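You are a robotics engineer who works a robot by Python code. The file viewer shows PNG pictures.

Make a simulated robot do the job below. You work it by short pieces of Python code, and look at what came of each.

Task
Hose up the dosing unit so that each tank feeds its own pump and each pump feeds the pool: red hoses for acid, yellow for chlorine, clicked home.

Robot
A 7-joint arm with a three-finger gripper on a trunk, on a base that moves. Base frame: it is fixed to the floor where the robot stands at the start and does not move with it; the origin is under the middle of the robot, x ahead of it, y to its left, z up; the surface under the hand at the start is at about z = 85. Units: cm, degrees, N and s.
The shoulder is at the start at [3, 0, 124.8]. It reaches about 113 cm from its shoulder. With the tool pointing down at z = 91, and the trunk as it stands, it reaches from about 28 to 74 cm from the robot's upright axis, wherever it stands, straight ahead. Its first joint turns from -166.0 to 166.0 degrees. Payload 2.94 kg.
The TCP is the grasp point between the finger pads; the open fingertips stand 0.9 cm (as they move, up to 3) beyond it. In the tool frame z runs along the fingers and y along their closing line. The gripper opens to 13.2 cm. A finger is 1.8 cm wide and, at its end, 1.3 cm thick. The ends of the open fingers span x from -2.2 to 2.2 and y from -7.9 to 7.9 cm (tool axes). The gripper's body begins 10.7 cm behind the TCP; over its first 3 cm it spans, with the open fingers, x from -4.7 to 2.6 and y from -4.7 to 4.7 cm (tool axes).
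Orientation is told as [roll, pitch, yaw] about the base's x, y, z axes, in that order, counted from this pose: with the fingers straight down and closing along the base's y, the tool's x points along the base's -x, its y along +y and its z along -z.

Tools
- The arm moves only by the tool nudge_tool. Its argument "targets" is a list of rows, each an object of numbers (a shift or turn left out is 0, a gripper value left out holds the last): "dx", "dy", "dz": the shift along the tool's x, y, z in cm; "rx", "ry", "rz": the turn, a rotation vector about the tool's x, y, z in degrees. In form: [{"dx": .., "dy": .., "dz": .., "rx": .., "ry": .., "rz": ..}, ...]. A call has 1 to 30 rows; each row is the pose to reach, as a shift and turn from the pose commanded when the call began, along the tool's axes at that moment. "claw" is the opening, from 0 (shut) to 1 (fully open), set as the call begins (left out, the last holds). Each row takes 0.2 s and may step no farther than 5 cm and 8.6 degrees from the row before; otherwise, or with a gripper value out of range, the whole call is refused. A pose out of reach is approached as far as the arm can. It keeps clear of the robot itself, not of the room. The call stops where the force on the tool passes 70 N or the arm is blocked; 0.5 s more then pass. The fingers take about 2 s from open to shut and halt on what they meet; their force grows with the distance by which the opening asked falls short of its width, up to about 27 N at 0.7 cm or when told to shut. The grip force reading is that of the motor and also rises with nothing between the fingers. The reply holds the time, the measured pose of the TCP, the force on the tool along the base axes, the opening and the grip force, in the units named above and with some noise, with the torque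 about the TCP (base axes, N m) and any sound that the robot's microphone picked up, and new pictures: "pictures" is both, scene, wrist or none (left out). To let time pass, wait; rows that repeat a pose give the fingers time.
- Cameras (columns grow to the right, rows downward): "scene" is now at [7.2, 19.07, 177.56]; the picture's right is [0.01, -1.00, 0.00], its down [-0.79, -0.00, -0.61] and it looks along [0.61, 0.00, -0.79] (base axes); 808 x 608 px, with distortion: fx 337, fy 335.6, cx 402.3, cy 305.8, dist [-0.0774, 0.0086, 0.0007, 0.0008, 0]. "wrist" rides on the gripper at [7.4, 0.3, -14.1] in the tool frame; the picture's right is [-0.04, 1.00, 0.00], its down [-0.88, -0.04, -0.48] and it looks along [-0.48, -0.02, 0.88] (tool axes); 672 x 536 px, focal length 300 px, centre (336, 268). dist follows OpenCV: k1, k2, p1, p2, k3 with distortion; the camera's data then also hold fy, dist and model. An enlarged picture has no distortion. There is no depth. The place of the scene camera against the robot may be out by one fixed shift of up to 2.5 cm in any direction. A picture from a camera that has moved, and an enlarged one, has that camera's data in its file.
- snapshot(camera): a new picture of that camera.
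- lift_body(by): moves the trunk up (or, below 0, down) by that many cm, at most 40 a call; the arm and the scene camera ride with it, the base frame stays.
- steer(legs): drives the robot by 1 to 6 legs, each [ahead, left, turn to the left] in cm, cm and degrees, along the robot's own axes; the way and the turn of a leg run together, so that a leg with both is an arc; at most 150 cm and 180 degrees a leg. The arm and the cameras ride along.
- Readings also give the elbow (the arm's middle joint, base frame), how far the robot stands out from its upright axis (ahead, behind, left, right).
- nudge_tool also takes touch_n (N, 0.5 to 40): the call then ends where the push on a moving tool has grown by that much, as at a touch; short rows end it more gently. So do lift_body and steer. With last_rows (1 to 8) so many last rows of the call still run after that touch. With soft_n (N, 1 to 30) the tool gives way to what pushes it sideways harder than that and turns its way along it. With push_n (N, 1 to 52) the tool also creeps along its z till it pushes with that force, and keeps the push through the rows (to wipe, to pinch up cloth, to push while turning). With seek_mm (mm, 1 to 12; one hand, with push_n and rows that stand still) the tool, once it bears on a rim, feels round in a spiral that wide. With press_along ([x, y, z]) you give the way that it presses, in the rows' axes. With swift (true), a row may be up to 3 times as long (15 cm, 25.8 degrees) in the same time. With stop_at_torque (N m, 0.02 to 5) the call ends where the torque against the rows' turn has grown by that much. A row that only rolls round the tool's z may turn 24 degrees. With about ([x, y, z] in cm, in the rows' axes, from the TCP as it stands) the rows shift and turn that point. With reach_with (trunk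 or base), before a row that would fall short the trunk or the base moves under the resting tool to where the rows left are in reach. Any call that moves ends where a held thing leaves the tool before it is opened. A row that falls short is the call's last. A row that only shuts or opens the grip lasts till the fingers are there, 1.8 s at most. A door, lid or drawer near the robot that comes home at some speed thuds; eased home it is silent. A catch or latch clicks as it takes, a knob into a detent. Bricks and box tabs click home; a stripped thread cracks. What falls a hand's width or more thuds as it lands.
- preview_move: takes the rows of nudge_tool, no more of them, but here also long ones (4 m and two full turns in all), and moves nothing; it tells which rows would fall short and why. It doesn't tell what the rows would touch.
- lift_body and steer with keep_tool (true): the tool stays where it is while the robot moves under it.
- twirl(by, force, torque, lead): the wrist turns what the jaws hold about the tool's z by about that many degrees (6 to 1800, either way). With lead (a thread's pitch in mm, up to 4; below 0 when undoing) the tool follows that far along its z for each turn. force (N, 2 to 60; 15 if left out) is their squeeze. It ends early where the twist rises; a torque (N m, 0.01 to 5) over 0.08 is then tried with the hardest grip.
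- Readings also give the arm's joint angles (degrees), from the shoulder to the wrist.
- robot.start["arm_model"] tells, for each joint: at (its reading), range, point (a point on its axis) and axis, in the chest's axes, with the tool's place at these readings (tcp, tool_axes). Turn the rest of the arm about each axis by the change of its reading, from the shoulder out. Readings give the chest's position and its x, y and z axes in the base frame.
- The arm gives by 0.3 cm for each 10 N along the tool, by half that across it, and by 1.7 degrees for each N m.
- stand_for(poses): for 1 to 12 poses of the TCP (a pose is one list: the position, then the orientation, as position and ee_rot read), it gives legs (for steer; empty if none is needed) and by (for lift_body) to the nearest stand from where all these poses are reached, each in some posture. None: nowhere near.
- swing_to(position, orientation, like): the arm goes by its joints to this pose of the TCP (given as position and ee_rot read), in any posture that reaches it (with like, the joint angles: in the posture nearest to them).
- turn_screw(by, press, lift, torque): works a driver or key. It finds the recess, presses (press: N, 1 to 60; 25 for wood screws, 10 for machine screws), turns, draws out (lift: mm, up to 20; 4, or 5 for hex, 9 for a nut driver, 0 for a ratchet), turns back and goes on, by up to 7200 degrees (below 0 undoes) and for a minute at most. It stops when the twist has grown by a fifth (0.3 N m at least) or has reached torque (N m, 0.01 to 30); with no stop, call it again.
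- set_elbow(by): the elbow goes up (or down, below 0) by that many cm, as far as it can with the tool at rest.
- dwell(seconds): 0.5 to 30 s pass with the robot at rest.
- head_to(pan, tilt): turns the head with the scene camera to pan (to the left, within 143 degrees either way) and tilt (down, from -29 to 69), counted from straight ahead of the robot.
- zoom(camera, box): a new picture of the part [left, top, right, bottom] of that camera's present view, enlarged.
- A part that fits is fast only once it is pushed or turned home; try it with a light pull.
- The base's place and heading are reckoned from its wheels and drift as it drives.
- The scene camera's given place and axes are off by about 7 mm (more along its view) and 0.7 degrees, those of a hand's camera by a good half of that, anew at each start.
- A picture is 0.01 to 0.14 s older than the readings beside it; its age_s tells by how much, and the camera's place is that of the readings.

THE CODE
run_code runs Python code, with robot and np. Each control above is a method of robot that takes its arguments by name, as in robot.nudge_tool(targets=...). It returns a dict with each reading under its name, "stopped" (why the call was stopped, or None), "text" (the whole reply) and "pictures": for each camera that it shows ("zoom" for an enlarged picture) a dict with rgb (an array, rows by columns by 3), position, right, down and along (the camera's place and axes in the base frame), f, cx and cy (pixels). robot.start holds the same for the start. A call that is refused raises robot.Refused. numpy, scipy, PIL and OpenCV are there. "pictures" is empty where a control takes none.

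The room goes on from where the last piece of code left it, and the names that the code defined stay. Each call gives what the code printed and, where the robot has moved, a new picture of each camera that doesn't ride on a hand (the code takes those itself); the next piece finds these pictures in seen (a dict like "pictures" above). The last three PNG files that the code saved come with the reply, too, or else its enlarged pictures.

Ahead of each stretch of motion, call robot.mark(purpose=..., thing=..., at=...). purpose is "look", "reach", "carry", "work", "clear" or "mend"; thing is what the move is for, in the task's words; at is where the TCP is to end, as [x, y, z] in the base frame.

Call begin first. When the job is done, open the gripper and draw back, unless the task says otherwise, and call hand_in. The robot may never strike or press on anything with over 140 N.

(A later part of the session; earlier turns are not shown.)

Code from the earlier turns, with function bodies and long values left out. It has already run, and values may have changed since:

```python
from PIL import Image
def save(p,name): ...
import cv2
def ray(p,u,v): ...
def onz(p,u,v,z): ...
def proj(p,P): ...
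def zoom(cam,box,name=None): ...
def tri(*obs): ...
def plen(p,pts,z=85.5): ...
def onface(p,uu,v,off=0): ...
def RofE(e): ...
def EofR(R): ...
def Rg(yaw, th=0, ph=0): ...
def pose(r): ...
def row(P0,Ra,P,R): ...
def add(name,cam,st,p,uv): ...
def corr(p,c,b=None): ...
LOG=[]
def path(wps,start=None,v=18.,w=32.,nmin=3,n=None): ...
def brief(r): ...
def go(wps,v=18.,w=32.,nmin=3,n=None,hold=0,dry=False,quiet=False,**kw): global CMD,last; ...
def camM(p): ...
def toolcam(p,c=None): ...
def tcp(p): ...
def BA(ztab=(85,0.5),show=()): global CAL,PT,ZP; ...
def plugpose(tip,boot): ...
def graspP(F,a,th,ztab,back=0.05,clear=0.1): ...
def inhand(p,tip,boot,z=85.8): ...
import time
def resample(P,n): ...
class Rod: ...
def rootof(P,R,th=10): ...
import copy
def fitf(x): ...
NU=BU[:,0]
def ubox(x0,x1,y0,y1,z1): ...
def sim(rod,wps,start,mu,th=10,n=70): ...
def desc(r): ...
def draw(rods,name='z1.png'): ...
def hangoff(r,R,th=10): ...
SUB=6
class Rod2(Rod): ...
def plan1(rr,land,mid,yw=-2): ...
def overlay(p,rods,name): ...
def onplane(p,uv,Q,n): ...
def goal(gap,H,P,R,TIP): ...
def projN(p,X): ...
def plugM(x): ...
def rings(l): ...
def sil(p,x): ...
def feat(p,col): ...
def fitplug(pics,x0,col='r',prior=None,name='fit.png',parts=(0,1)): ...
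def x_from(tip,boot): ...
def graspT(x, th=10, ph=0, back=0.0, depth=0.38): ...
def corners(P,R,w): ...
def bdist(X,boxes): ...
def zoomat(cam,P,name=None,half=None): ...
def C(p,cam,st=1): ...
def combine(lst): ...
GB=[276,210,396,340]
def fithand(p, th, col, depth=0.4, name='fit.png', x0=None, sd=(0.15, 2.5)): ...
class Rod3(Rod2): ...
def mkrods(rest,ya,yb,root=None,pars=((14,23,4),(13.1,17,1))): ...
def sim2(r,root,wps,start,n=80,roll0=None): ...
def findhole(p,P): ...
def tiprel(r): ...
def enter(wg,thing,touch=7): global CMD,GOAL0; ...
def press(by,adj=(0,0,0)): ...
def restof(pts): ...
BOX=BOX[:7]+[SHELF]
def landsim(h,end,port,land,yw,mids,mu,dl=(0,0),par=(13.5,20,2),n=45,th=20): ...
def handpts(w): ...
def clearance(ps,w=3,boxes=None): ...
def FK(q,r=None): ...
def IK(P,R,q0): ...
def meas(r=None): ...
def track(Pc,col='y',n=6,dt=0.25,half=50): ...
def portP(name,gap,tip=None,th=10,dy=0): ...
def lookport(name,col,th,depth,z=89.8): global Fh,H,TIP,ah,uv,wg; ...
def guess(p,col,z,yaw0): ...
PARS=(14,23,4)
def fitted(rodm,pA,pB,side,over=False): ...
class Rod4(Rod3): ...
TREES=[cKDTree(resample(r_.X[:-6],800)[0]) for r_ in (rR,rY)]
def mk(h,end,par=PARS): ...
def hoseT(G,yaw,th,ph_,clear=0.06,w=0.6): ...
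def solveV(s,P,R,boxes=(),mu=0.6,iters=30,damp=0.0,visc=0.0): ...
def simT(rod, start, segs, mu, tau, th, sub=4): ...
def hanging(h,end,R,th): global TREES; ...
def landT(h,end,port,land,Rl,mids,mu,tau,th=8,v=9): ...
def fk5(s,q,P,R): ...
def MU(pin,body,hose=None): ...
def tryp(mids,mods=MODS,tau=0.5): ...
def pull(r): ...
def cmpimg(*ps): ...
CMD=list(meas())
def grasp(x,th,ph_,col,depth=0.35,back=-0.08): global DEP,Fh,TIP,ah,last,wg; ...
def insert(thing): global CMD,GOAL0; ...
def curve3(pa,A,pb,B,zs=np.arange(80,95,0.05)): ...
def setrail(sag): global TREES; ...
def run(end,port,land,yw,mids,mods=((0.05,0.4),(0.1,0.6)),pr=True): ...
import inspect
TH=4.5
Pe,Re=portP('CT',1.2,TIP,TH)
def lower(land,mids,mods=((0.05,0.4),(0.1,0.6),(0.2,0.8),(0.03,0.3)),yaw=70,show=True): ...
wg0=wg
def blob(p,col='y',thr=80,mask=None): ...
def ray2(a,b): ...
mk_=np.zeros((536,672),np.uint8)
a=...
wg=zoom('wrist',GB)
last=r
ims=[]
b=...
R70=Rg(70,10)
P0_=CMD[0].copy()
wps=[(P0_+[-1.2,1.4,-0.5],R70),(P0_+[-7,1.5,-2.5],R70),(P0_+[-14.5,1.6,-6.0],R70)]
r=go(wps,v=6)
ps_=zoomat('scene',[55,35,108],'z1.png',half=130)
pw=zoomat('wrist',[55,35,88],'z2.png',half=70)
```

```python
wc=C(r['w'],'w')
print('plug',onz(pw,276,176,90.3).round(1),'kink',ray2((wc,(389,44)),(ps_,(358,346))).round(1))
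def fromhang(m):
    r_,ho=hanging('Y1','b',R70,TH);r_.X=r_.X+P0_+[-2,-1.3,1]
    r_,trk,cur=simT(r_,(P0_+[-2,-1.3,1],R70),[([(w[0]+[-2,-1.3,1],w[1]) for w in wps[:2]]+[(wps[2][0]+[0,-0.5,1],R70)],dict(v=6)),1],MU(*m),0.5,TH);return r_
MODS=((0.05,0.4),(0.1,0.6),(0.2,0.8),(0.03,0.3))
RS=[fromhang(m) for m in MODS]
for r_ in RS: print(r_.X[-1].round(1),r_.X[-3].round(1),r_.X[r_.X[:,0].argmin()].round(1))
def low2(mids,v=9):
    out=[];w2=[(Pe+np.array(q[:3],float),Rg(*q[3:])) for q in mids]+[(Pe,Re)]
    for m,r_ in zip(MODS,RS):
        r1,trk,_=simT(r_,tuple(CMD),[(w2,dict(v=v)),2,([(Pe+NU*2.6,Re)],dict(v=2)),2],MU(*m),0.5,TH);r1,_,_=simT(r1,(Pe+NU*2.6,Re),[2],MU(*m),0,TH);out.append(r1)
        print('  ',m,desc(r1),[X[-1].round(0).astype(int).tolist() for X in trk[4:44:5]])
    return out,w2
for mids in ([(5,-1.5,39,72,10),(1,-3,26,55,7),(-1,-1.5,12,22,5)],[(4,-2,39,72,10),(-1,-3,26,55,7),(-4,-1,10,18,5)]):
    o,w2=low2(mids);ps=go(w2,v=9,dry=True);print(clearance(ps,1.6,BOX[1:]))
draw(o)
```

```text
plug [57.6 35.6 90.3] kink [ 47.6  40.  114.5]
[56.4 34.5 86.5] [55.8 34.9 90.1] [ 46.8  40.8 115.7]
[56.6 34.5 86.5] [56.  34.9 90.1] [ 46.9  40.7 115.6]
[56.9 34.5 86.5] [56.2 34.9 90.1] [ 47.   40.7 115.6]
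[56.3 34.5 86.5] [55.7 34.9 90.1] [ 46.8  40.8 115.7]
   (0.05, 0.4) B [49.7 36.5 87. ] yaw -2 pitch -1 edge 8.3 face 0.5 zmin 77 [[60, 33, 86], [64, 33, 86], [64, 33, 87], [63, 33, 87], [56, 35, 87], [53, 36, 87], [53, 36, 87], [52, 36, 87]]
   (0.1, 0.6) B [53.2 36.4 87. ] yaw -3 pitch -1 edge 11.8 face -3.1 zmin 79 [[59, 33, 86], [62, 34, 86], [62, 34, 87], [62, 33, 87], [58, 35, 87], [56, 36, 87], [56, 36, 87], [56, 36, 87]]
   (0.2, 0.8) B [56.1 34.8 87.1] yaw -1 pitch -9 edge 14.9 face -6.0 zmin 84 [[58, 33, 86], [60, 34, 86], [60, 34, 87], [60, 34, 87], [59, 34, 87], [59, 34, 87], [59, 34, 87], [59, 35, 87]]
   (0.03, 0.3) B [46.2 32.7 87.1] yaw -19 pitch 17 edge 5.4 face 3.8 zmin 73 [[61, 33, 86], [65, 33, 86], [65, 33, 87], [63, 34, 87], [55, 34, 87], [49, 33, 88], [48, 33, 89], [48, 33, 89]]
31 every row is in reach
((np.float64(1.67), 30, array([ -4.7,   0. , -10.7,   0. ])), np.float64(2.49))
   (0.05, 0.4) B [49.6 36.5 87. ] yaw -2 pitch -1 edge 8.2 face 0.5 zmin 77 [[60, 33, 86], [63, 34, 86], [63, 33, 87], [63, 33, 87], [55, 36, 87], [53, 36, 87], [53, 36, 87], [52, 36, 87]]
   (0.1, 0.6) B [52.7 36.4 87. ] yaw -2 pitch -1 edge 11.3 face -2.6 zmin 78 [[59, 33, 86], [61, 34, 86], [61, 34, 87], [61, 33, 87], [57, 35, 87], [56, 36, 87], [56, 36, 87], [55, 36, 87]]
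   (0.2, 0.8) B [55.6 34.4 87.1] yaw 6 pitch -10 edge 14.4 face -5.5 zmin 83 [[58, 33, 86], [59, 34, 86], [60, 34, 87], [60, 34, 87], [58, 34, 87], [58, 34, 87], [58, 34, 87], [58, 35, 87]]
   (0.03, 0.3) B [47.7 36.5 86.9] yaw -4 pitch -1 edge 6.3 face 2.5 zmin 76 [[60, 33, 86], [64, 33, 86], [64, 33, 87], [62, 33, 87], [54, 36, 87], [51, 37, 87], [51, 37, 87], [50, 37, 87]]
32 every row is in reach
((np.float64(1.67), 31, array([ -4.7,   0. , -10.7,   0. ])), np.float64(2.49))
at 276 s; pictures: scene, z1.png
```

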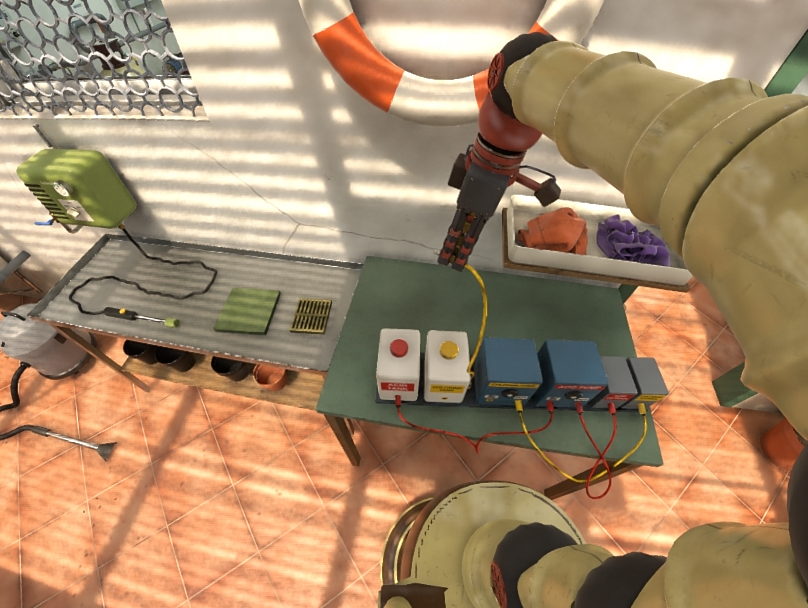

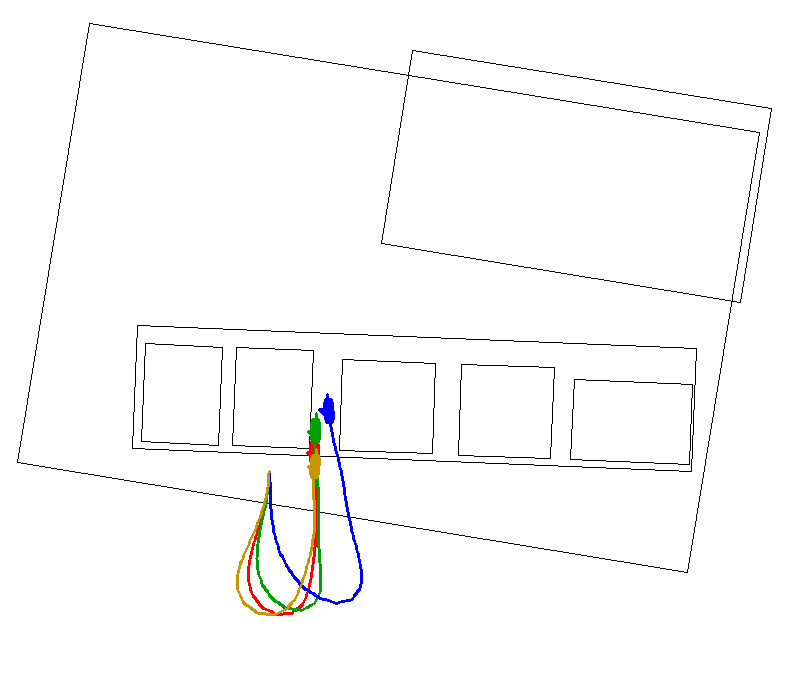

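```python
mids=[(4.5,-2,39,72,10),(0,-3,26,55,7),(-2.5,-1.2,10,18,5)]
w2=[(Pe+np.array(q[:3],float),Rg(*q[3:])) for q in mids]
robot.mark(purpose='carry',thing='yellow hose plug to CHLORINE TANK',at=[float(x) for x in Pe])
r=go(w2,v=9);save(r['w'],'w.png')
ps_=zoomat('scene',[45,35,92],'z1.png',half=100)
pw=zoomat('wrist',[54,35,87],'z2.png',half=90)
```

```text
time: 281.4
position: [42.91, 41.73, 102.4]
ee_rot: [0.2, -4.7, 18.3]
contact_force: [-1.1, 0.5, -0.2]
ft_torque: [-0.02, -0.02, 0.03]
gripper_width: 1.55
finger_force: 27.4
joint angles: [-9.4, -11.2, 38.1, 129.5, 3.0, 18.9, -11.5]
elbow: [20.48, 37.34, 165.59]
joints allow a turn about the tool's z of: [180.0, -160.0]
trunk travel left (down, up): [-31.8, 22.2]
stopped None cmd [ 42.98   41.828 102.251] [ 0. -5. 18.]
at 281 s; pictures: scene, w.png, z1.png, z2.png
```

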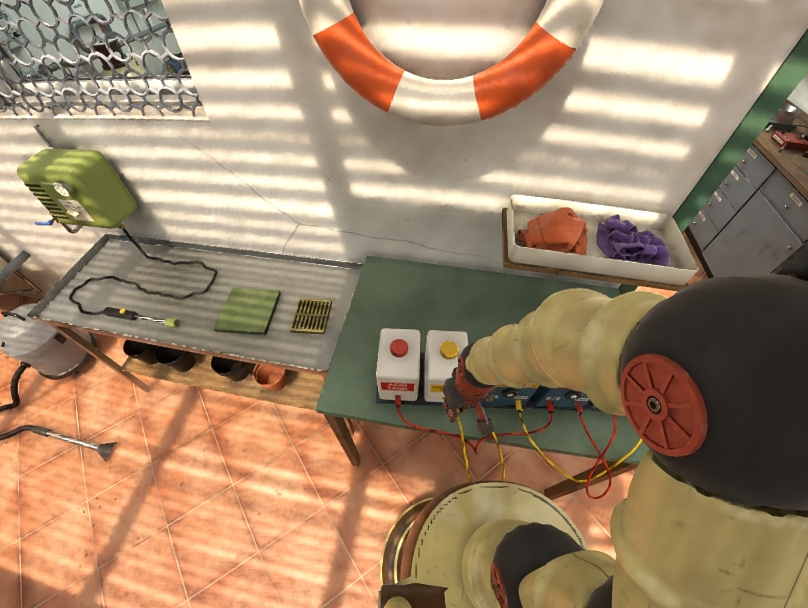

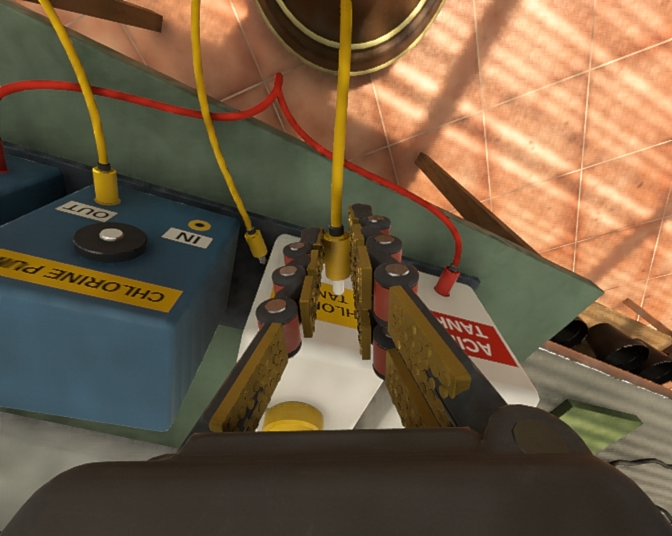

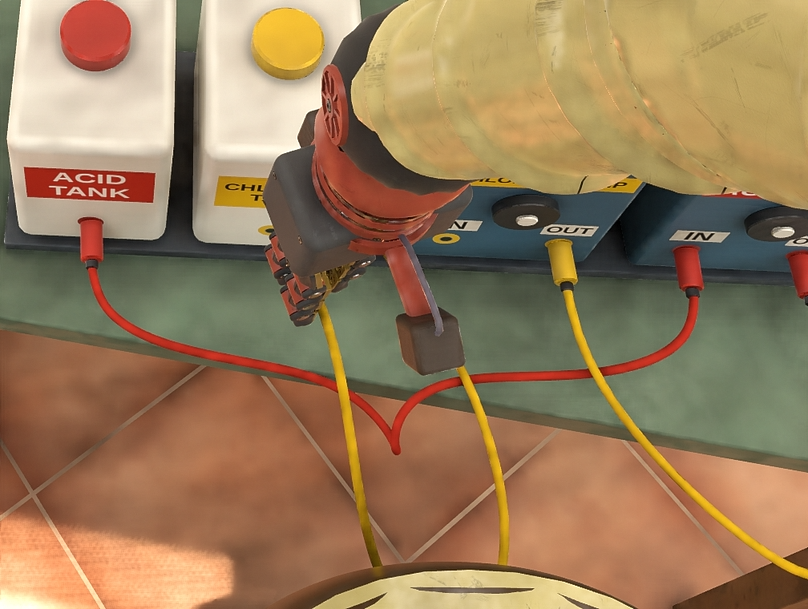

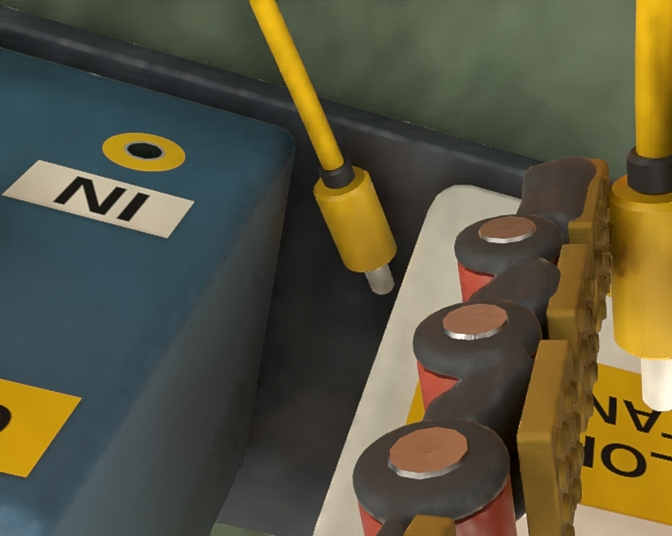

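```python
pw=zoomat('wrist',[52,35,87],'z2.png',half=70)
def findplug(p,x0,z=87.0,sd=(0.1,6)):
    return fitplug([p],x0,'y',prior={2:(z,sd[0]),4:(0,sd[1])})
wc=C(r['w'],'w');x0=x_from(onz(wc,264,263,87),onz(wc,251,229,87));x0[2]=87;print(x0)
xa=findplug(pw,x0)
st=(wps[2][0],R70)
MODS=((0.05,0.4),(0.05,0.5),(0.1,0.5),(0.1,0.6),(0.2,0.4),(0.2,0.3),(0.03,0.3))
RS2=[]
for m in MODS:
    r1,trk,_=simT(fromhang(m),st,[(w2,dict(v=9)),2],MU(*m),0.5,TH);RS2.append(r1);print(m,desc(r1),r1.X[-1].round(1),r1.X[r1.X[:,0].argmin()].round(1))
wn=robot.snapshot(camera='wrist')['pictures']['wrist'];im=wn['rgb'].copy();q=C(wn,'w')
for rr,col in zip(RS2[:4],[(0,255,0),(0,0,255),(255,0,255),(0,255,255)]):
    for x in np.r_[rr.X[:-6:SUB],rr.X[-3:]]:
        if (x-q['position'])@q['along']>3: cv2.circle(im,tuple(int(t) for t in proj(q,x)),2,col,-1)
for T in TREES:
    for x in T.data[::10]:
        if (x-q['position'])@q['along']>3: cv2.circle(im,tuple(int(t) for t in proj(q,x)),1,(255,255,255),-1)
Image.fromarray(im).save('z1.png')
```

```text
[53.329 35.908 87.    26.569  0.   ]
plug [ 53.2    35.852  87.014  23.281 -10.92 ] rms 1.19 105
(0.05, 0.4) B [53.1 36.  87. ] yaw -2 pitch -2 edge 11.8 face -3.0 zmin 81 [55.6 35.9 86.9] [26.9 39.1 81.2]
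(0.05, 0.5) B [54.7 35.8 87. ] yaw -5 pitch -3 edge 13.4 face -4.6 zmin 81 [57.1 35.6 86.9] [28.2 40.6 81.6]
(0.1, 0.5) B [54.6 35.6 87. ] yaw -5 pitch -3 edge 13.3 face -4.5 zmin 81 [57.  35.4 86.9] [28.1 40.6 81.6]
(0.1, 0.6) B [55.4 35.6 87. ] yaw -6 pitch -3 edge 14.1 face -5.3 zmin 81 [57.9 35.3 86.9] [28.7 40.3 81.4]
(0.2, 0.4) B [52.9 35.9 87. ] yaw -3 pitch -2 edge 11.5 face -2.8 zmin 81 [55.3 35.8 86.9] [26.7 39.3 81.2]
(0.2, 0.3) B [52.1 35.8 87. ] yaw -2 pitch -2 edge 10.7 face -1.9 zmin 81 [54.5 35.7 86.9] [26.1 39.9 81.3]
(0.03, 0.3) B [52.2 35.9 87. ] yaw -2 pitch -2 edge 10.9 face -2.1 zmin 81 [54.7 35.8 86.9] [26.2 39.8 81.3]
at 281 s; pictures: z2.png, fit.png, z1.png
```

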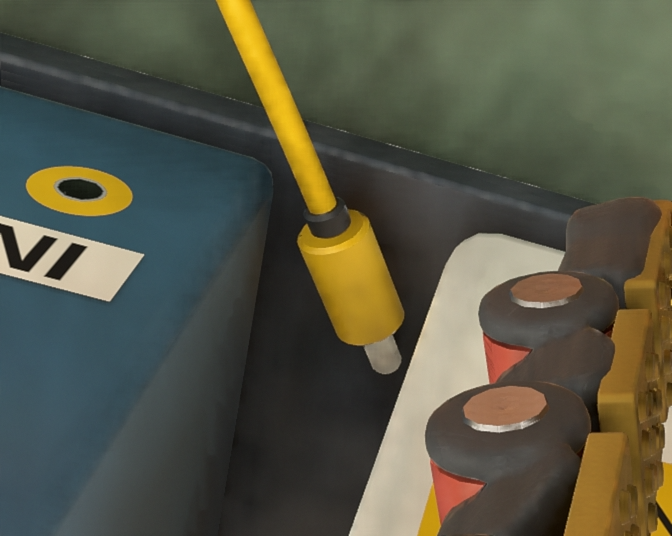

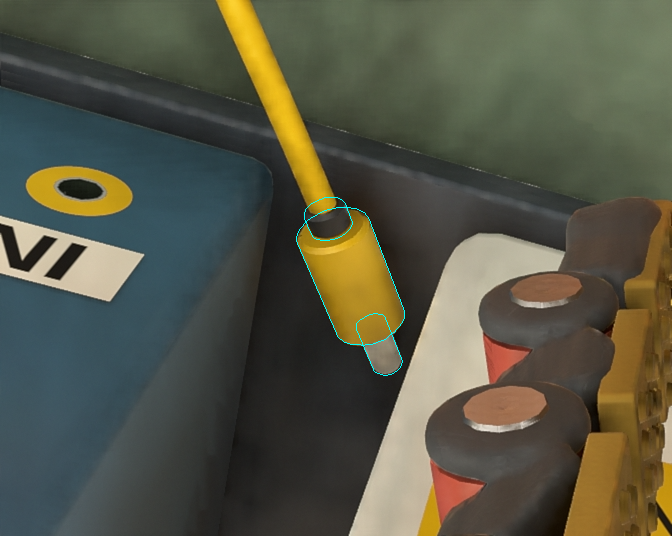

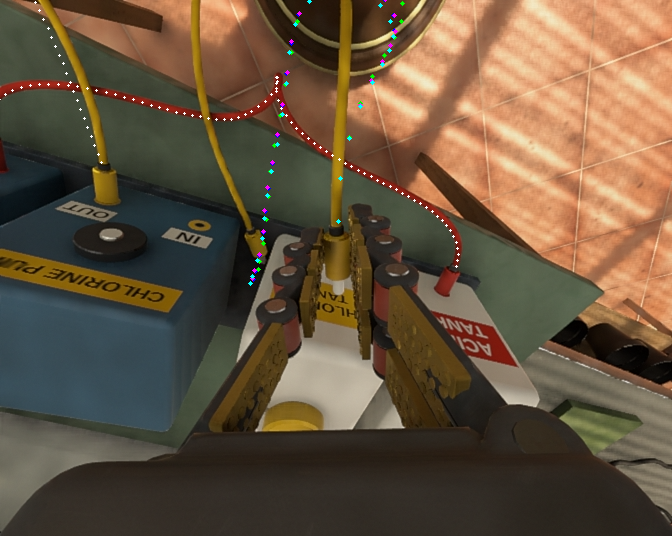

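```python
sc=zoomat('scene',[38,35,90],'z2.png',half=80)
def ymask(p):
    f=feat(p,'y')[0];return f
from scipy.ndimage import distance_transform_edt
wline=[[(251,229),(238,200),(222,165),(210,130),(202,90),(197,45),(196,0)],[(336,225),(338,170),(341,110),(344,50),(346,0)]]
sline=[[(323,305),(334,355),(345,405),(355,470),(366,525),(378,566)],[(462,370),(478,405),(492,450),(502,500),(505,535),(503,565)]]
def dense(l): 
    l=np.array(l,float);return np.concatenate([np.linspace(l[i],l[i+1],30) for i in range(len(l)-1)])
OBS=[]
for wl_,sl_ in zip(wline,sline[::-1]):
    D=dense(sl_);pts=[]
    for uv in dense(wl_)[::12]:
        zs=np.arange(80,104,0.1);Ps=np.array([onz(wc,*uv,z) for z in zs]);d=np.array([np.linalg.norm(D-proj(ps_,P_),axis=1).min() for P_ in Ps]);j=d.argmin()
        if d[j]<2: pts.append(Ps[j])
    print(np.array(pts).round(1).tolist());OBS.append(np.array(pts))
```

```text
[[40.9, 30.3, 88.8], [39.9, 29.6, 87.6], [38.9, 29.4, 87.9], [37.6, 29.1, 87.6], [36.5, 28.9, 87.6], [35.4, 29.0, 88.1], [34.3, 29.0, 88.2]]
[[40.8, 41.1, 99.4], [39.7, 40.8, 98.8], [38.7, 40.6, 98.3], [37.5, 40.3, 97.9], [36.4, 40.1, 97.4], [35.3, 39.9, 96.6], [34.2, 39.6, 95.5], [33.3, 39.4, 94.8], [32.3, 39.2, 94.2]]
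at 281 s; pictures: z2.png
```

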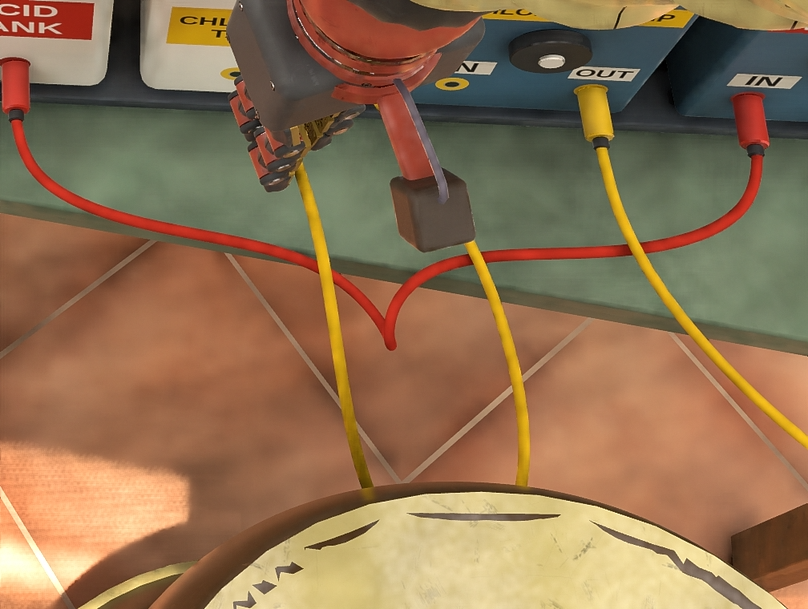

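```python
print(last['text'])
cw=dict(LOG[-2][1]);cw['rgb']=None;cw=C(cw,'w');print(cw['position'])
ax=np.array([8.3,35.5])
def closest(p,uv):
    d=onz(p,*uv,60.)-p['position'];d/=np.linalg.norm(d)
    return [(z,round(float(np.linalg.norm(onz(p,*uv,float(z))[:2]-ax)),1)) for z in (115,110,105,100,95,90,85,80)]
for uv in [(592,2),(610,15),(640,25),(668,28)]: print('disc w',closest(cw,uv))
for uv in [(420,492),(300,520),(230,570),(560,510),(680,580)]: print('disc s',closest(sc,uv))
for uv in [(490,0),(520,20),(560,32),(610,40),(668,40)]: print('brown w',closest(cw,uv))
for uv in [(420,482),(300,505),(200,572),(560,500),(690,580)]: print('brown s',closest(sc,uv))
for uv in [(336,0),(400,0),(450,0)]: print('free now',closest(wc,uv))
```

```text
time: 281.4
position: [42.91, 41.73, 102.4]
ee_rot: [0.2, -4.7, 18.3]
contact_force: [-1.1, 0.5, -0.2]
ft_torque: [-0.02, -0.02, 0.03]
gripper_width: 1.55
finger_force: 27.4
joint angles: [-9.4, -11.2, 38.1, 129.5, 3.0, 18.9, -11.5]
elbow: [20.48, 37.34, 165.59]
joints allow a turn about the tool's z of: [180.0, -160.0]
trunk travel left (down, up): [-31.8, 22.2]
robot x, y, heading: [8.31, 35.53, -0.1]
stands out: [38.9, 28.4, 27.3, 27.0]
chest position: [8.43, 35.98, 125.42]
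chest axes: [[1.0, 0.0032, -0.0024], [-0.0032, 1.0, -0.0013], [0.0024, 0.0013, 1.0]]
head pan, tilt: [0.3, 51.9]
[ 52.299  37.    153.423]
disc w [(115, 22.4), (110, 20.1), (105, 18.1), (100, 16.5), (95, 15.4), (90, 14.9), (85, 15.1), (80, 15.9)]
disc w [(115, 21.7), (110, 19.6), (105, 18.0), (100, 17.0), (95, 16.6), (90, 17.0), (85, 18.1), (80, 19.7)]
disc w [(115, 20.5), (110, 18.8), (105, 18.0), (100, 17.9), (95, 18.8), (90, 20.3), (85, 22.5), (80, 25.0)]
disc w [(115, 19.5), (110, 18.4), (105, 18.3), (100, 19.2), (95, 20.9), (90, 23.4), (85, 26.3), (80, 29.6)]
disc s [(115, 17.2), (110, 17.7), (105, 18.3), (100, 18.9), (95, 19.6), (90, 20.4), (85, 21.3), (80, 22.1)]
disc s [(115, 18.2), (110, 18.4), (105, 18.7), (100, 19.1), (95, 19.5), (90, 20.0), (85, 20.5), (80, 21.0)]
disc s [(115, 18.4), (110, 18.5), (105, 18.7), (100, 18.9), (95, 19.1), (90, 19.4), (85, 19.6), (80, 19.9)]
disc s [(115, 15.9), (110, 16.7), (105, 17.7), (100, 18.7), (95, 19.8), (90, 21.0), (85, 22.2), (80, 23.5)]
disc s [(115, 14.3), (110, 15.4), (105, 16.6), (100, 18.0), (95, 19.4), (90, 20.9), (85, 22.4), (80, 24.0)]
brown w [(115, 30.0), (110, 28.2), (105, 26.4), (100, 24.7), (95, 23.0), (90, 21.4), (85, 19.8), (80, 18.3)]
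brown w [(115, 28.0), (110, 26.2), (105, 24.4), (100, 22.7), (95, 21.1), (90, 19.8), (85, 18.6), (80, 17.6)]
brown w [(115, 25.4), (110, 23.5), (105, 21.9), (100, 20.5), (95, 19.4), (90, 18.8), (85, 18.6), (80, 18.9)]
brown w [(115, 22.6), (110, 21.0), (105, 20.0), (100, 19.5), (95, 19.7), (90, 20.6), (85, 22.0), (80, 24.0)]
brown w [(115, 20.1), (110, 19.4), (105, 19.6), (100, 20.7), (95, 22.7), (90, 25.3), (85, 28.3), (80, 31.7)]
brown s [(115, 17.5), (110, 18.0), (105, 18.6), (100, 19.3), (95, 20.1), (90, 20.9), (85, 21.7), (80, 22.6)]
brown s [(115, 18.6), (110, 18.9), (105, 19.2), (100, 19.6), (95, 20.1), (90, 20.6), (85, 21.1), (80, 21.7)]
brown s [(115, 19.1), (110, 19.2), (105, 19.4), (100, 19.6), (95, 19.8), (90, 20.0), (85, 20.3), (80, 20.6)]
brown s [(115, 16.3), (110, 17.1), (105, 18.0), (100, 19.1), (95, 20.2), (90, 21.4), (85, 22.7), (80, 24.0)]
brown s [(115, 14.4), (110, 15.5), (105, 16.8), (100, 18.2), (95, 19.6), (90, 21.2), (85, 22.8), (80, 24.4)]
free now [(115, 26.7), (110, 26.0), (105, 25.2), (100, 24.5), (95, 23.7), (90, 22.9), (85, 22.2), (80, 21.4)]
free now [(115, 26.7), (110, 25.9), (105, 25.0), (100, 24.2), (95, 23.4), (90, 22.7), (85, 22.0), (80, 21.3)]
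free now [(115, 26.7), (110, 25.8), (105, 25.0), (100, 24.2), (95, 23.6), (90, 23.0), (85, 22.6), (80, 22.2)]
at 281 s; pictures: none, as the robot has not moved
```

```python
AX=np.array([8.3,35.5]);_sdf4=Rod4.sdf if not hasattr(Rod4,'tors') else _sdf4;Rod4.tors=True
def sdf5(s,X,boxes):
    out=_sdf4(s,X,boxes)
    if len(boxes):
        v=X[:,:2]-AX;rr=np.linalg.norm(v,axis=1);dz=X[:,2]-99;k=np.where(dz>3,0.5,0.0)
        rz=19.4-0.0045*dz**2-k*(dz-3)**2;sl=0.009*dz+2*k*(dz-3);n=np.c_[v/rr[:,None],sl];nn=np.linalg.norm(n,axis=1)
        out.append(((rr-rz)/nn-s.rad,n/nn[:,None]))
    return out
Rod4.sdf=sdf5
def fromhang(m,par=PARS):
    global TREES
    r_=mk('Y1','b',par);T_,TREES=TREES,[]
    for _ in range(3): r_.solve(*rootof([0,0,0],R70,TH),iters=300)
    TREES=T_;o=np.array([68.3,33.8,92])-r_.X[-1]-P0_;r_.X=r_.X+P0_+o
    r_,trk,cur=simT(r_,(P0_+o,R70),[([(w[0]+o,w[1]) for w in wps[:2]]+[(wps[2][0]+o*[0,0.4,1],R70)],dict(v=6)),1],MU(*m),0.5,TH);return r_
OB=np.concatenate(OBS+[[xa[:3],xa[:3]-plugM(xa)[:,0]*3.5]]);tipo=xa[:3]+plugM(xa)[:,0]*1.2
cand=[];t0=time.time()
for par in [(14,23,4),(16,23,4),(16,23,1.5),(14,15,2)]:
  for tau in (0.5,1.5):
    for m in [(0.05,0.3,0.3),(0.1,0.5,0.5),(0.1,0.3,0.9)]:
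        r1,trk,_=simT(fromhang(m,par),st,[(w2,dict(v=9)),0.6],MU(*m),tau,TH)
        e=np.sqrt(np.mean([np.linalg.norm(r1.X-o,axis=1).min()**2 for o in OB]));cand.append((e,par,tau,m,r1))
        print(par,tau,m,'err %.1f'%e,desc(r1),(r1.X[-1]-tipo).round(1),r1.X[r1.X[:,0].argmin()].round(0))
print(time.time()-t0)
```

```text
(14, 23, 4) 0.5 (0.05, 0.3, 0.3) err 4.2 B [52.6 35.5 87. ] yaw -3 pitch -2 edge 11.3 face -2.5 zmin 82 [ 0.7 -0.9  0.1] [26. 40. 82.]
(14, 23, 4) 0.5 (0.1, 0.5, 0.5) err 4.3 B [55.  35.4 87. ] yaw -6 pitch -3 edge 13.7 face -4.9 zmin 81 [ 3.1 -1.1  0.1] [28. 40. 82.]
(14, 23, 4) 0.5 (0.1, 0.3, 0.9) err 4.4 B [57.5 36.1 87. ] yaw -5 pitch -4 edge 16.1 face -7.4 zmin 81 [ 5.7 -0.4  0. ] [30. 39. 81.]
(14, 23, 4) 1.5 (0.05, 0.3, 0.3) err 3.3 B [54.6 33.7 87. ] yaw 2 pitch 2 edge 13.6 face -4.6 zmin 80 [ 2.7 -2.6  0.3] [28. 38. 82.]
(14, 23, 4) 1.5 (0.1, 0.5, 0.5) err 3.5 B [56.3 33.8 87. ] yaw 0 pitch 0 edge 15.3 face -6.3 zmin 80 [ 4.5 -2.5  0.2] [29. 38. 81.]
(14, 23, 4) 1.5 (0.1, 0.3, 0.9) err 4.0 B [60.1 34.9 87. ] yaw -1 pitch -3 edge 18.8 face -10.0 zmin 80 [ 8.3 -1.5  0.1] [32. 39. 82.]
(16, 23, 4) 0.5 (0.05, 0.3, 0.3) err 1.0 B [53.4 35.  87.2] yaw 21 pitch -12 edge 12.2 face -3.4 zmin 85 [ 1.4 -0.5 -0.1] [27. 31. 85.]
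(16, 23, 4) 0.5 (0.1, 0.5, 0.5) err 0.9 B [54.1 35.3 87.2] yaw 18 pitch -12 edge 12.9 face -4.1 zmin 85 [ 2.1 -0.3 -0.1] [27. 31. 85.]
(16, 23, 4) 0.5 (0.1, 0.3, 0.9) err 0.9 B [55.9 36.  87.2] yaw 13 pitch -12 edge 14.5 face -5.8 zmin 85 [ 3.9  0.2 -0.1] [28. 31. 85.]
(16, 23, 4) 1.5 (0.05, 0.3, 0.3) err 3.0 B [53.2 33.8 87. ] yaw 4 pitch 3 edge 12.2 face -3.2 zmin 81 [ 1.4 -2.4  0.3] [27. 39. 82.]
(16, 23, 4) 1.5 (0.1, 0.5, 0.5) err 3.2 B [54.9 33.7 87. ] yaw 2 pitch 2 edge 13.9 face -4.9 zmin 81 [ 3.  -2.5  0.3] [28. 38. 82.]
(16, 23, 4) 1.5 (0.1, 0.3, 0.9) err 3.8 B [59.6 36.  87. ] yaw 3 pitch -3 edge 18.1 face -9.5 zmin 80 [ 7.8 -0.2  0.1] [31. 38. 83.]
(16, 23, 1.5) 0.5 (0.05, 0.3, 0.3) err 1.0 B [53.7 35.2 87.1] yaw 22 pitch -11 edge 12.5 face -3.6 zmin 86 [ 1.7 -0.2 -0.1] [27. 31. 86.]
(16, 23, 1.5) 0.5 (0.1, 0.5, 0.5) err 0.9 B [55.  35.8 87.1] yaw 18 pitch -11 edge 13.7 face -4.9 zmin 85 [ 3.   0.2 -0.1] [28. 31. 86.]
(16, 23, 1.5) 0.5 (0.1, 0.3, 0.9) err 0.9 B [57.1 36.  87.1] yaw 9 pitch -11 edge 15.7 face -7.0 zmin 85 [ 5.2  0.1 -0.1] [29. 33. 86.]
(16, 23, 1.5) 1.5 (0.05, 0.3, 0.3) err 3.0 B [54.4 33.8 87. ] yaw 4 pitch 2 edge 13.3 face -4.3 zmin 81 [ 2.5 -2.4  0.3] [27. 37. 83.]
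(16, 23, 1.5) 1.5 (0.1, 0.5, 0.5) err 2.9 B [55.6 34.5 87. ] yaw 6 pitch 1 edge 14.4 face -5.5 zmin 81 [ 3.7 -1.6  0.2] [28. 36. 83.]
(16, 23, 1.5) 1.5 (0.1, 0.3, 0.9) err 3.2 B [59.1 36.  87. ] yaw 6 pitch -2 edge 17.7 face -9.0 zmin 81 [ 7.3 -0.1  0.1] [30. 36. 84.]
(14, 15, 2) 0.5 (0.05, 0.3, 0.3) err 4.2 B [52.9 36.3 87. ] yaw -0 pitch -3 edge 11.5 face -2.8 zmin 82 [1.1 0.  0.1] [26. 41. 83.]
(14, 15, 2) 0.5 (0.1, 0.5, 0.5) err 4.3 B [55.1 36.3 87. ] yaw -2 pitch -3 edge 13.6 face -4.9 zmin 82 [ 3.2 -0.1  0.1] [27. 40. 83.]
(14, 15, 2) 0.5 (0.1, 0.3, 0.9) err 4.4 B [58.6 36.1 87. ] yaw -6 pitch -6 edge 17.1 face -8.4 zmin 82 [ 6.7 -0.5  0. ] [30. 41. 84.]
(14, 15, 2) 1.5 (0.05, 0.3, 0.3) err 3.4 B [54.2 33.7 87. ] yaw 1 pitch 2 edge 13.2 face -4.2 zmin 80 [ 2.4 -2.6  0.3] [27. 39. 82.]
(14, 15, 2) 1.5 (0.1, 0.5, 0.5) err 3.6 B [56.3 33.7 87. ] yaw -1 pitch 0 edge 15.3 face -6.3 zmin 80 [ 4.5 -2.7  0.2] [29. 38. 82.]
(14, 15, 2) 1.5 (0.1, 0.3, 0.9) err 4.0 B [60.5 36.  87. ] yaw 1 pitch -3 edge 19.0 face -10.4 zmin 81 [ 8.7 -0.3  0.1] [31. 39. 85.]
38.73951697349548
at 281 s; pictures: none, as the robot has not moved
```

```python
def sdf5(s,X,boxes):
    out=_sdf4(s,X,boxes)
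    if len(boxes):
        v=X[:,:2]-AX;rr=np.linalg.norm(v,axis=1);dz=X[:,2]-99;k=np.where(dz>3,0.5,0.0)
        rz=getattr(s,'rt',19.4)-0.0045*dz**2-k*(dz-3)**2;sl=0.009*dz+2*k*(dz-3);n=np.c_[v/rr[:,None],sl];nn=np.linalg.norm(n,axis=1)
        out.append(((rr-rz)/nn-s.rad,n/nn[:,None]))
    return out
Rod4.sdf=sdf5
cand=[];t0=time.time()
for par in [(15.5,23,3),(17,23,2)]:
  for rt in (18,10):
    for tau in (0.25,0.5):
      for m in [(0.05,0.25,0.25),(0.1,0.4,0.4),(0.1,0.6,0.4)]:
        r0_=fromhang(m,par);r0_.rt=rt
        r1,trk,_=simT(r0_,st,[(w2,dict(v=9)),0.6],MU(*m),tau,TH)
        e=np.sqrt(np.mean([np.linalg.norm(r1.X-o,axis=1).min()**2 for o in OB]));cand.append((e,par,tau,m,r1))
        print(par,rt,tau,m,'err %.1f'%e,desc(r1),(r1.X[-1]-tipo).round(1),r1.X[r1.X[:,0].argmin()].round(0))
print(time.time()-t0)
```

```text
(15.5, 23, 3) 18 0.25 (0.05, 0.25, 0.25) err 0.9 B [52.3 34.3 87.2] yaw 21 pitch -12 edge 11.2 face -2.3 zmin 85 [ 0.3 -1.1 -0.1] [26. 33. 86.]
(15.5, 23, 3) 18 0.25 (0.1, 0.4, 0.4) err 1.0 B [53.7 35.3 87.2] yaw 22 pitch -11 edge 12.4 face -3.6 zmin 85 [ 1.6 -0.1 -0.1] [27. 31. 85.]
(15.5, 23, 3) 18 0.25 (0.1, 0.6, 0.4) err 1.0 B [54.2 35.2 87.1] yaw 19 pitch -11 edge 12.9 face -4.1 zmin 85 [ 2.2 -0.3 -0.1] [27. 31. 85.]
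(15.5, 23, 3) 18 0.5 (0.05, 0.25, 0.25) err 0.9 B [52.7 34.5 87.2] yaw 20 pitch -12 edge 11.6 face -2.7 zmin 85 [ 0.7 -1.  -0.1] [26. 32. 86.]
(15.5, 23, 3) 18 0.5 (0.1, 0.4, 0.4) err 0.9 B [54.1 35.4 87.1] yaw 20 pitch -11 edge 12.9 face -4.0 zmin 85 [ 2.1 -0.2 -0.1] [27. 31. 85.]
(15.5, 23, 3) 18 0.5 (0.1, 0.6, 0.4) err 0.9 B [54.7 35.2 87.1] yaw 18 pitch -11 edge 13.4 face -4.6 zmin 85 [ 2.7 -0.3 -0.1] [27. 31. 85.]
(15.5, 23, 3) 10 0.25 (0.05, 0.25, 0.25) err 0.9 B [52.3 34.3 87.2] yaw 21 pitch -12 edge 11.2 face -2.3 zmin 85 [ 0.3 -1.1 -0.1] [26. 33. 86.]
(15.5, 23, 3) 10 0.25 (0.1, 0.4, 0.4) err 1.0 B [53.7 35.3 87.2] yaw 22 pitch -11 edge 12.4 face -3.6 zmin 85 [ 1.6 -0.1 -0.1] [27. 31. 85.]
(15.5, 23, 3) 10 0.25 (0.1, 0.6, 0.4) err 1.0 B [54.2 35.2 87.1] yaw 19 pitch -11 edge 12.9 face -4.1 zmin 85 [ 2.2 -0.3 -0.1] [27. 31. 85.]
(15.5, 23, 3) 10 0.5 (0.05, 0.25, 0.25) err 0.9 B [52.7 34.5 87.2] yaw 20 pitch -12 edge 11.6 face -2.7 zmin 85 [ 0.7 -1.  -0.1] [26. 32. 86.]
(15.5, 23, 3) 10 0.5 (0.1, 0.4, 0.4) err 0.9 B [54.1 35.4 87.1] yaw 20 pitch -11 edge 12.9 face -4.0 zmin 85 [ 2.1 -0.2 -0.1] [27. 31. 85.]
(15.5, 23, 3) 10 0.5 (0.1, 0.6, 0.4) err 0.9 B [54.7 35.2 87.1] yaw 18 pitch -11 edge 13.4 face -4.6 zmin 85 [ 2.7 -0.3 -0.1] [27. 31. 85.]
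(17, 23, 2) 18 0.25 (0.05, 0.25, 0.25) err 1.0 B [52.3 34.3 87.2] yaw 21 pitch -12 edge 11.2 face -2.2 zmin 86 [ 0.2 -1.1 -0.1] [25. 32. 86.]
(17, 23, 2) 18 0.25 (0.1, 0.4, 0.4) err 1.0 B [52.9 34.9 87.2] yaw 22 pitch -12 edge 11.8 face -2.9 zmin 86 [ 0.9 -0.5 -0.1] [26. 31. 86.]
(17, 23, 2) 18 0.25 (0.1, 0.6, 0.4) err 1.0 B [53.4 35.  87.2] yaw 21 pitch -11 edge 12.2 face -3.3 zmin 86 [ 1.3 -0.5 -0.1] [26. 31. 86.]
(17, 23, 2) 18 0.5 (0.05, 0.25, 0.25) err 1.0 B [52.4 34.4 87.2] yaw 21 pitch -12 edge 11.3 face -2.3 zmin 86 [ 0.3 -1.1 -0.1] [25. 32. 87.]
(17, 23, 2) 18 0.5 (0.1, 0.4, 0.4) err 0.9 B [53.1 34.9 87.2] yaw 20 pitch -12 edge 11.9 face -3.0 zmin 86 [ 1.1 -0.6 -0.1] [26. 31. 86.]
(17, 23, 2) 18 0.5 (0.1, 0.6, 0.4) err 0.9 B [53.5 34.9 87.2] yaw 19 pitch -12 edge 12.3 face -3.4 zmin 86 [ 1.5 -0.6 -0.1] [26. 31. 86.]
(17, 23, 2) 10 0.25 (0.05, 0.25, 0.25) err 0.8 B [51.5 34.1 87.2] yaw 20 pitch -13 edge 10.5 face -1.5 zmin 86 [-0.5 -1.3 -0.1] [25. 33. 87.]
(17, 23, 2) 10 0.25 (0.1, 0.4, 0.4) err 1.0 B [52.9 34.9 87.2] yaw 22 pitch -12 edge 11.8 face -2.9 zmin 86 [ 0.9 -0.5 -0.1] [26. 31. 86.]
(17, 23, 2) 10 0.25 (0.1, 0.6, 0.4) err 1.0 B [53.4 35.  87.2] yaw 21 pitch -11 edge 12.2 face -3.3 zmin 86 [ 1.3 -0.5 -0.1] [26. 31. 86.]
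(17, 23, 2) 10 0.5 (0.05, 0.25, 0.25) err 2.7 B [51.  33.9 87. ] yaw 8 pitch 6 edge 10.0 face -1.0 zmin 82 [-0.8 -2.1  0.5] [24. 37. 83.]
(17, 23, 2) 10 0.5 (0.1, 0.4, 0.4) err 0.9 B [53.1 34.9 87.2] yaw 20 pitch -12 edge 11.9 face -3.0 zmin 86 [ 1.1 -0.6 -0.1] [26. 31. 86.]
(17, 23, 2) 10 0.5 (0.1, 0.6, 0.4) err 0.9 B [53.5 34.9 87.2] yaw 19 pitch -12 edge 12.3 face -3.4 zmin 86 [ 1.5 -0.6 -0.1] [26. 31. 86.]
38.911022901535034
at 281 s; pictures: none, as the robot has not moved
```

```python
ENS=[c for c in cand if c[0]<1.2 and abs((c[4].X[-1]-tipo)[0])<1.7 and c[4].rt==18];print(len(ENS))
ENS=[ENS[i] for i in (0,1,3,4,5)]
print([c[1:4] for c in ENS])
def fd(r_):
    X=r_.X;a=X[-1]-X[-3];a/=np.linalg.norm(a);F=X[-1]-a*1.2
    return '[%.1f %.1f %.1f y%.0f p%.0f]'%(*F,np.degrees(np.arctan2(a[1],a[0])),np.degrees(np.arcsin(a[2])))
def tryp(mids,rt=18.7,v=6):
    w3=[(Pe+np.array(q[:3],float),Rg(*q[3:])) for q in mids]+[(Pe,Re)];print(mids,rt);out=[]
    for e,par,tau,m,r_ in ENS:
        r_=copy.deepcopy(r_);r_.rt=rt
        r1,trk,_=simT(r_,tuple(CMD),[(w3,dict(v=v)),2],MU(*m),tau,TH)
        r2,_,_=simT(r1,(Pe,Re),[([(Pe+NU*2.6,Re)],dict(v=2)),2],MU(*m),tau,TH);r2,_,_=simT(r2,(Pe+NU*2.6,Re),[2],MU(*m),0,TH)
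        print('    ',fd(r1),fd(r2),'apex',r2.X[r2.X[:,0].argmin()].round(0));out.append(r2)
    return out
o=tryp([(-0.8,-0.2,3,3,4.5)])
o=tryp([(-0.8,-0.2,3,3,4.5)],rt=8)
o=tryp([(-4,-0.5,4,5,4.5),(-3,0,0.5,-2,4.5)])
o=tryp([(-4,-0.5,4,5,4.5),(-3,0,0.5,-2,4.5)],rt=8)
draw(o)
```

```text
9
[((15.5, 23, 3), 0.25, (0.05, 0.25, 0.25)), ((15.5, 23, 3), 0.25, (0.1, 0.4, 0.4)), ((17, 23, 2), 0.25, (0.05, 0.25, 0.25)), ((17, 23, 2), 0.25, (0.1, 0.4, 0.4)), ((17, 23, 2), 0.25, (0.1, 0.6, 0.4))]
[(-0.8, -0.2, 3, 3, 4.5)] 18.7
     [43.8 31.4 88.1 y-28 p40] [42.0 30.1 87.3 y-40 p44] apex [30. 48. 72.]
     [46.5 32.5 88.3 y-16 p28] [46.6 31.6 87.7 y-23 p22] apex [28. 45. 74.]
     [45.6 32.1 88.0 y-20 p29] [45.5 31.2 87.7 y-28 p26] apex [27. 46. 75.]
     [47.2 32.6 87.9 y-13 p22] [47.0 31.5 87.6 y-22 p19] apex [27. 44. 75.]
     [47.8 33.0 87.7 y-10 p19] [47.6 31.8 87.4 y-20 p17] apex [26. 44. 76.]
[(-0.8, -0.2, 3, 3, 4.5)] 8
     [42.0 30.6 87.5 y-36 p49] [42.0 30.1 87.3 y-40 p44] apex [30. 48. 72.]
     [46.5 32.5 88.3 y-16 p28] [46.6 31.6 87.7 y-23 p22] apex [28. 45. 74.]
     [42.7 30.5 87.3 y-34 p40] [42.1 29.8 87.2 y-41 p39] apex [29. 48. 73.]
     [45.1 31.9 88.0 y-22 p31] [45.0 31.1 87.7 y-30 p28] apex [27. 46. 74.]
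     [45.7 32.2 88.0 y-19 p29] [45.5 31.4 87.7 y-27 p26] apex [27. 46. 75.]
[(-4, -0.5, 4, 5, 4.5), (-3, 0, 0.5, -2, 4.5)] 18.7
     [45.2 31.3 88.4 y-23 p34] [44.7 30.5 87.9 y-31 p30] apex [28. 46. 73.]
     [49.1 33.3 87.0 y-0 p11] [48.9 33.3 87.0 y-2 p11] apex [27. 41. 76.]
     [46.5 31.8 88.0 y-17 p25] [46.3 30.8 87.7 y-25 p22] apex [27. 45. 75.]
     [49.6 33.6 87.0 y2 p10] [49.3 33.3 87.0 y-3 p11] apex [26. 43. 77.]
     [49.7 33.7 87.1 y1 p11] [49.3 33.3 87.0 y-3 p11] apex [26. 43. 77.]
[(-4, -0.5, 4, 5, 4.5), (-3, 0, 0.5, -2, 4.5)] 8
     [41.9 30.1 87.5 y-38 p50] [41.9 29.7 87.3 y-42 p44] apex [30. 47. 72.]
     [48.0 32.0 87.7 y-11 p17] [47.5 30.8 87.4 y-21 p16] apex [27. 43. 75.]
     [42.2 30.4 87.3 y-35 p44] [42.1 29.8 87.2 y-41 p39] apex [29. 48. 73.]
     [44.5 31.2 87.9 y-25 p34] [44.4 30.6 87.6 y-33 p30] apex [28. 47. 74.]
     [45.5 31.7 88.0 y-21 p29] [45.4 30.9 87.7 y-29 p26] apex [27. 46. 75.]
at 281 s; pictures: z1.png
```

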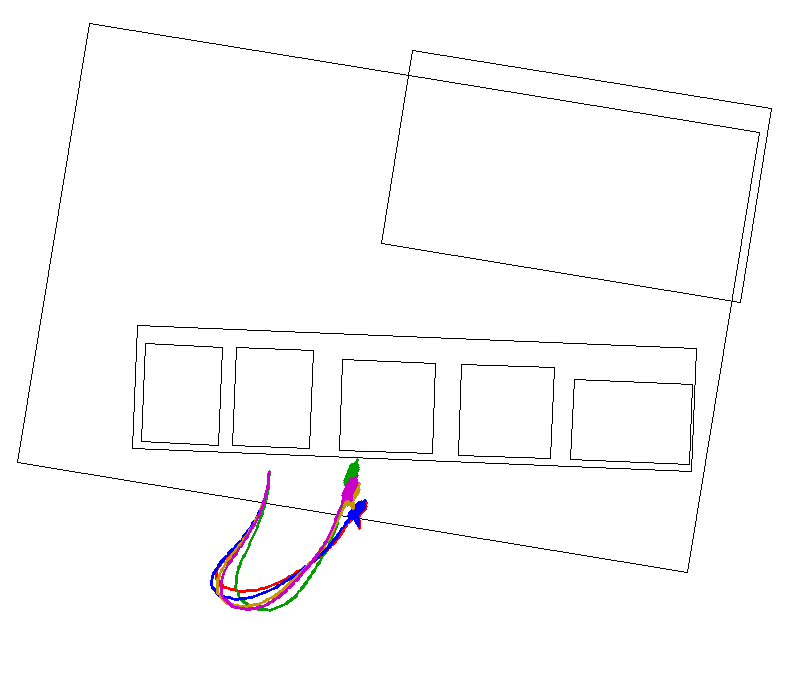

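```python
o=tryp([(-2.2,-0.5,4,6,4.5),(-1,0,0.7,-1,4.5)])
o=tryp([(-2,-1.2,4,15,4.5),(-1,-0.5,0.7,6,4.5)])
o=tryp([(-2,0,5,0,4.5),(-1,0,1,-2.4,4.5)])
o=tryp([(-2.2,-0.5,4,6,4.5),(-1,0,0.7,-1,4.5)],v=3)
w3=[(Pe+[-2.2,-0.5,4],Rg(6,4.5)),(Pe+[-1,0,0.7],Rg(-1,4.5)),(Pe,Re)]
ps=go(w3,v=5,dry=True);print(clearance(ps,1.6,BOX[1:]))
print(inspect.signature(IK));print(IK(Pe,Re,last['joint angles']))
```

```text
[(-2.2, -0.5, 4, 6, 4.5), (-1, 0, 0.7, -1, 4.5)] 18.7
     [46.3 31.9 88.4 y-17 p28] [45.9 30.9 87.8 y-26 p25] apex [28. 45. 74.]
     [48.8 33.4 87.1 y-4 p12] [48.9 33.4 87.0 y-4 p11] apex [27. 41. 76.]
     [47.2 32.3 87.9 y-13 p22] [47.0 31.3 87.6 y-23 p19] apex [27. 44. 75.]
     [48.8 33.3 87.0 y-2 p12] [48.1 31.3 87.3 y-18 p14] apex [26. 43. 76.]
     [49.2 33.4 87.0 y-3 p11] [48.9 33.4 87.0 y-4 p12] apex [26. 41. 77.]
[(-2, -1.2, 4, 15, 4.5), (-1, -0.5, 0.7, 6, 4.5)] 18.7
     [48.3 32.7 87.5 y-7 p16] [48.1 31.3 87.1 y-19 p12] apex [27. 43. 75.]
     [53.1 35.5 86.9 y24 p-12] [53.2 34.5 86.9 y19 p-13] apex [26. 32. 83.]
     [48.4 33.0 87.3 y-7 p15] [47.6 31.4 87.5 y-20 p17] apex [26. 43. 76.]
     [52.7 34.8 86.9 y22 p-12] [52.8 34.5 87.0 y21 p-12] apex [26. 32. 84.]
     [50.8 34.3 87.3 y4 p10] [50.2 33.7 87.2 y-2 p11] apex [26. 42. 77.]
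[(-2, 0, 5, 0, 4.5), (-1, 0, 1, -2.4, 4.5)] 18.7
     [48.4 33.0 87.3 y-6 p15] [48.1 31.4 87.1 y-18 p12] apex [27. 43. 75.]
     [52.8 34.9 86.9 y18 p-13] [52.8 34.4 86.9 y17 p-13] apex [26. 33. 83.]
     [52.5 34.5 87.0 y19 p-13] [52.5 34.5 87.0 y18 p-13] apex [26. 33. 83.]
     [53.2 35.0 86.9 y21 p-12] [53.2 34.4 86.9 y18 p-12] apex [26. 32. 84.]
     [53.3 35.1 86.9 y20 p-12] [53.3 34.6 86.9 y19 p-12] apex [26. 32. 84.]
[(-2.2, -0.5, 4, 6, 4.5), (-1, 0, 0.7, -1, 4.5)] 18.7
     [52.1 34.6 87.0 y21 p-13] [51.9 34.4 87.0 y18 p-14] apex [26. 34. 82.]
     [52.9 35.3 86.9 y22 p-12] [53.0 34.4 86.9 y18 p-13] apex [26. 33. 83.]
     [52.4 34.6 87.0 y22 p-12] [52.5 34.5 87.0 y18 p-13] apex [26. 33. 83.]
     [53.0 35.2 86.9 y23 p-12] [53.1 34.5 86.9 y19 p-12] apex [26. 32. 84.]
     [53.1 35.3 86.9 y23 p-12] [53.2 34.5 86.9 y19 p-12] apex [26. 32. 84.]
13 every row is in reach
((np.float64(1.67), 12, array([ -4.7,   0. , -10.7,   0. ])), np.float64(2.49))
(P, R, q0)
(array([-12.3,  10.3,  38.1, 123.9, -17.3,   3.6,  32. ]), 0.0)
at 281 s; pictures: scene
```

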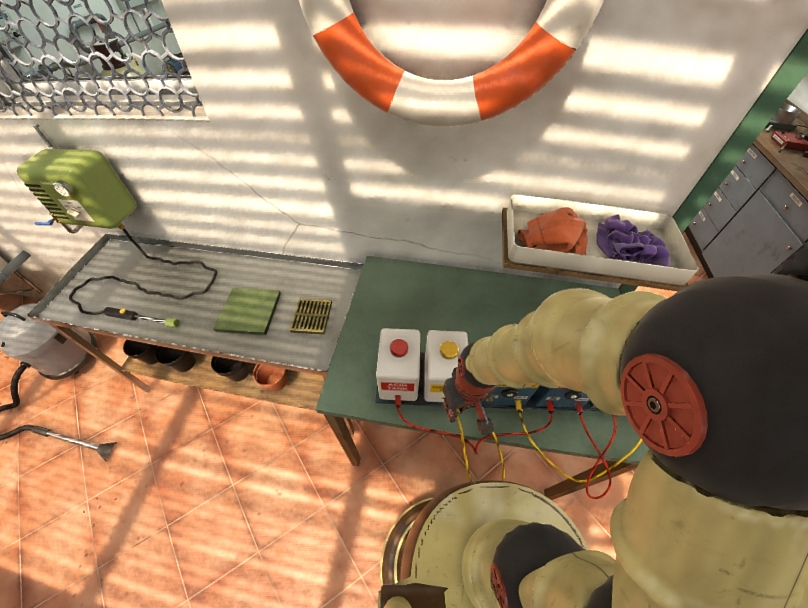

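```python
w3=[(Pe+[-2.4,-0.5,4],Rg(6,4.5)),(Pe+[-2.0,0.1,0.3],Re)]
robot.mark(purpose='carry',thing='yellow hose plug to CHLORINE TANK',at=[float(x) for x in Pe])
stA=tuple(CMD)
r=go(w3,v=6);time.sleep(1.0);wn=robot.snapshot(camera='wrist')['pictures']['wrist'];save(wn,'w.png')
ps_=zoomat('scene',[40,35,90],'z1.png',half=90)
pw=zoomat('wrist',[49,34,87],'z2.png',half=110)
```

```text
time: 284.2
position: [43.52, 43.11, 92.57]
ee_rot: [-0.3, -4.4, -2.4]
contact_force: [0.0, 0.2, -0.9]
ft_torque: [-0.03, -0.04, 0.0]
gripper_width: 1.55
finger_force: 26.4
joint angles: [-13.4, -2.3, 51.5, 119.7, -11.4, 6.9, 27.3]
elbow: [29.53, 40.02, 159.16]
joints allow a turn about the tool's z of: [150.0, -350.0]
trunk travel left (down, up): [-31.8, 22.2]
stopped None cmd [43.48  43.128 92.551] [ 0.   -4.5  -2.38]
at 284 s; pictures: scene, w.png, z1.png, z2.png
```

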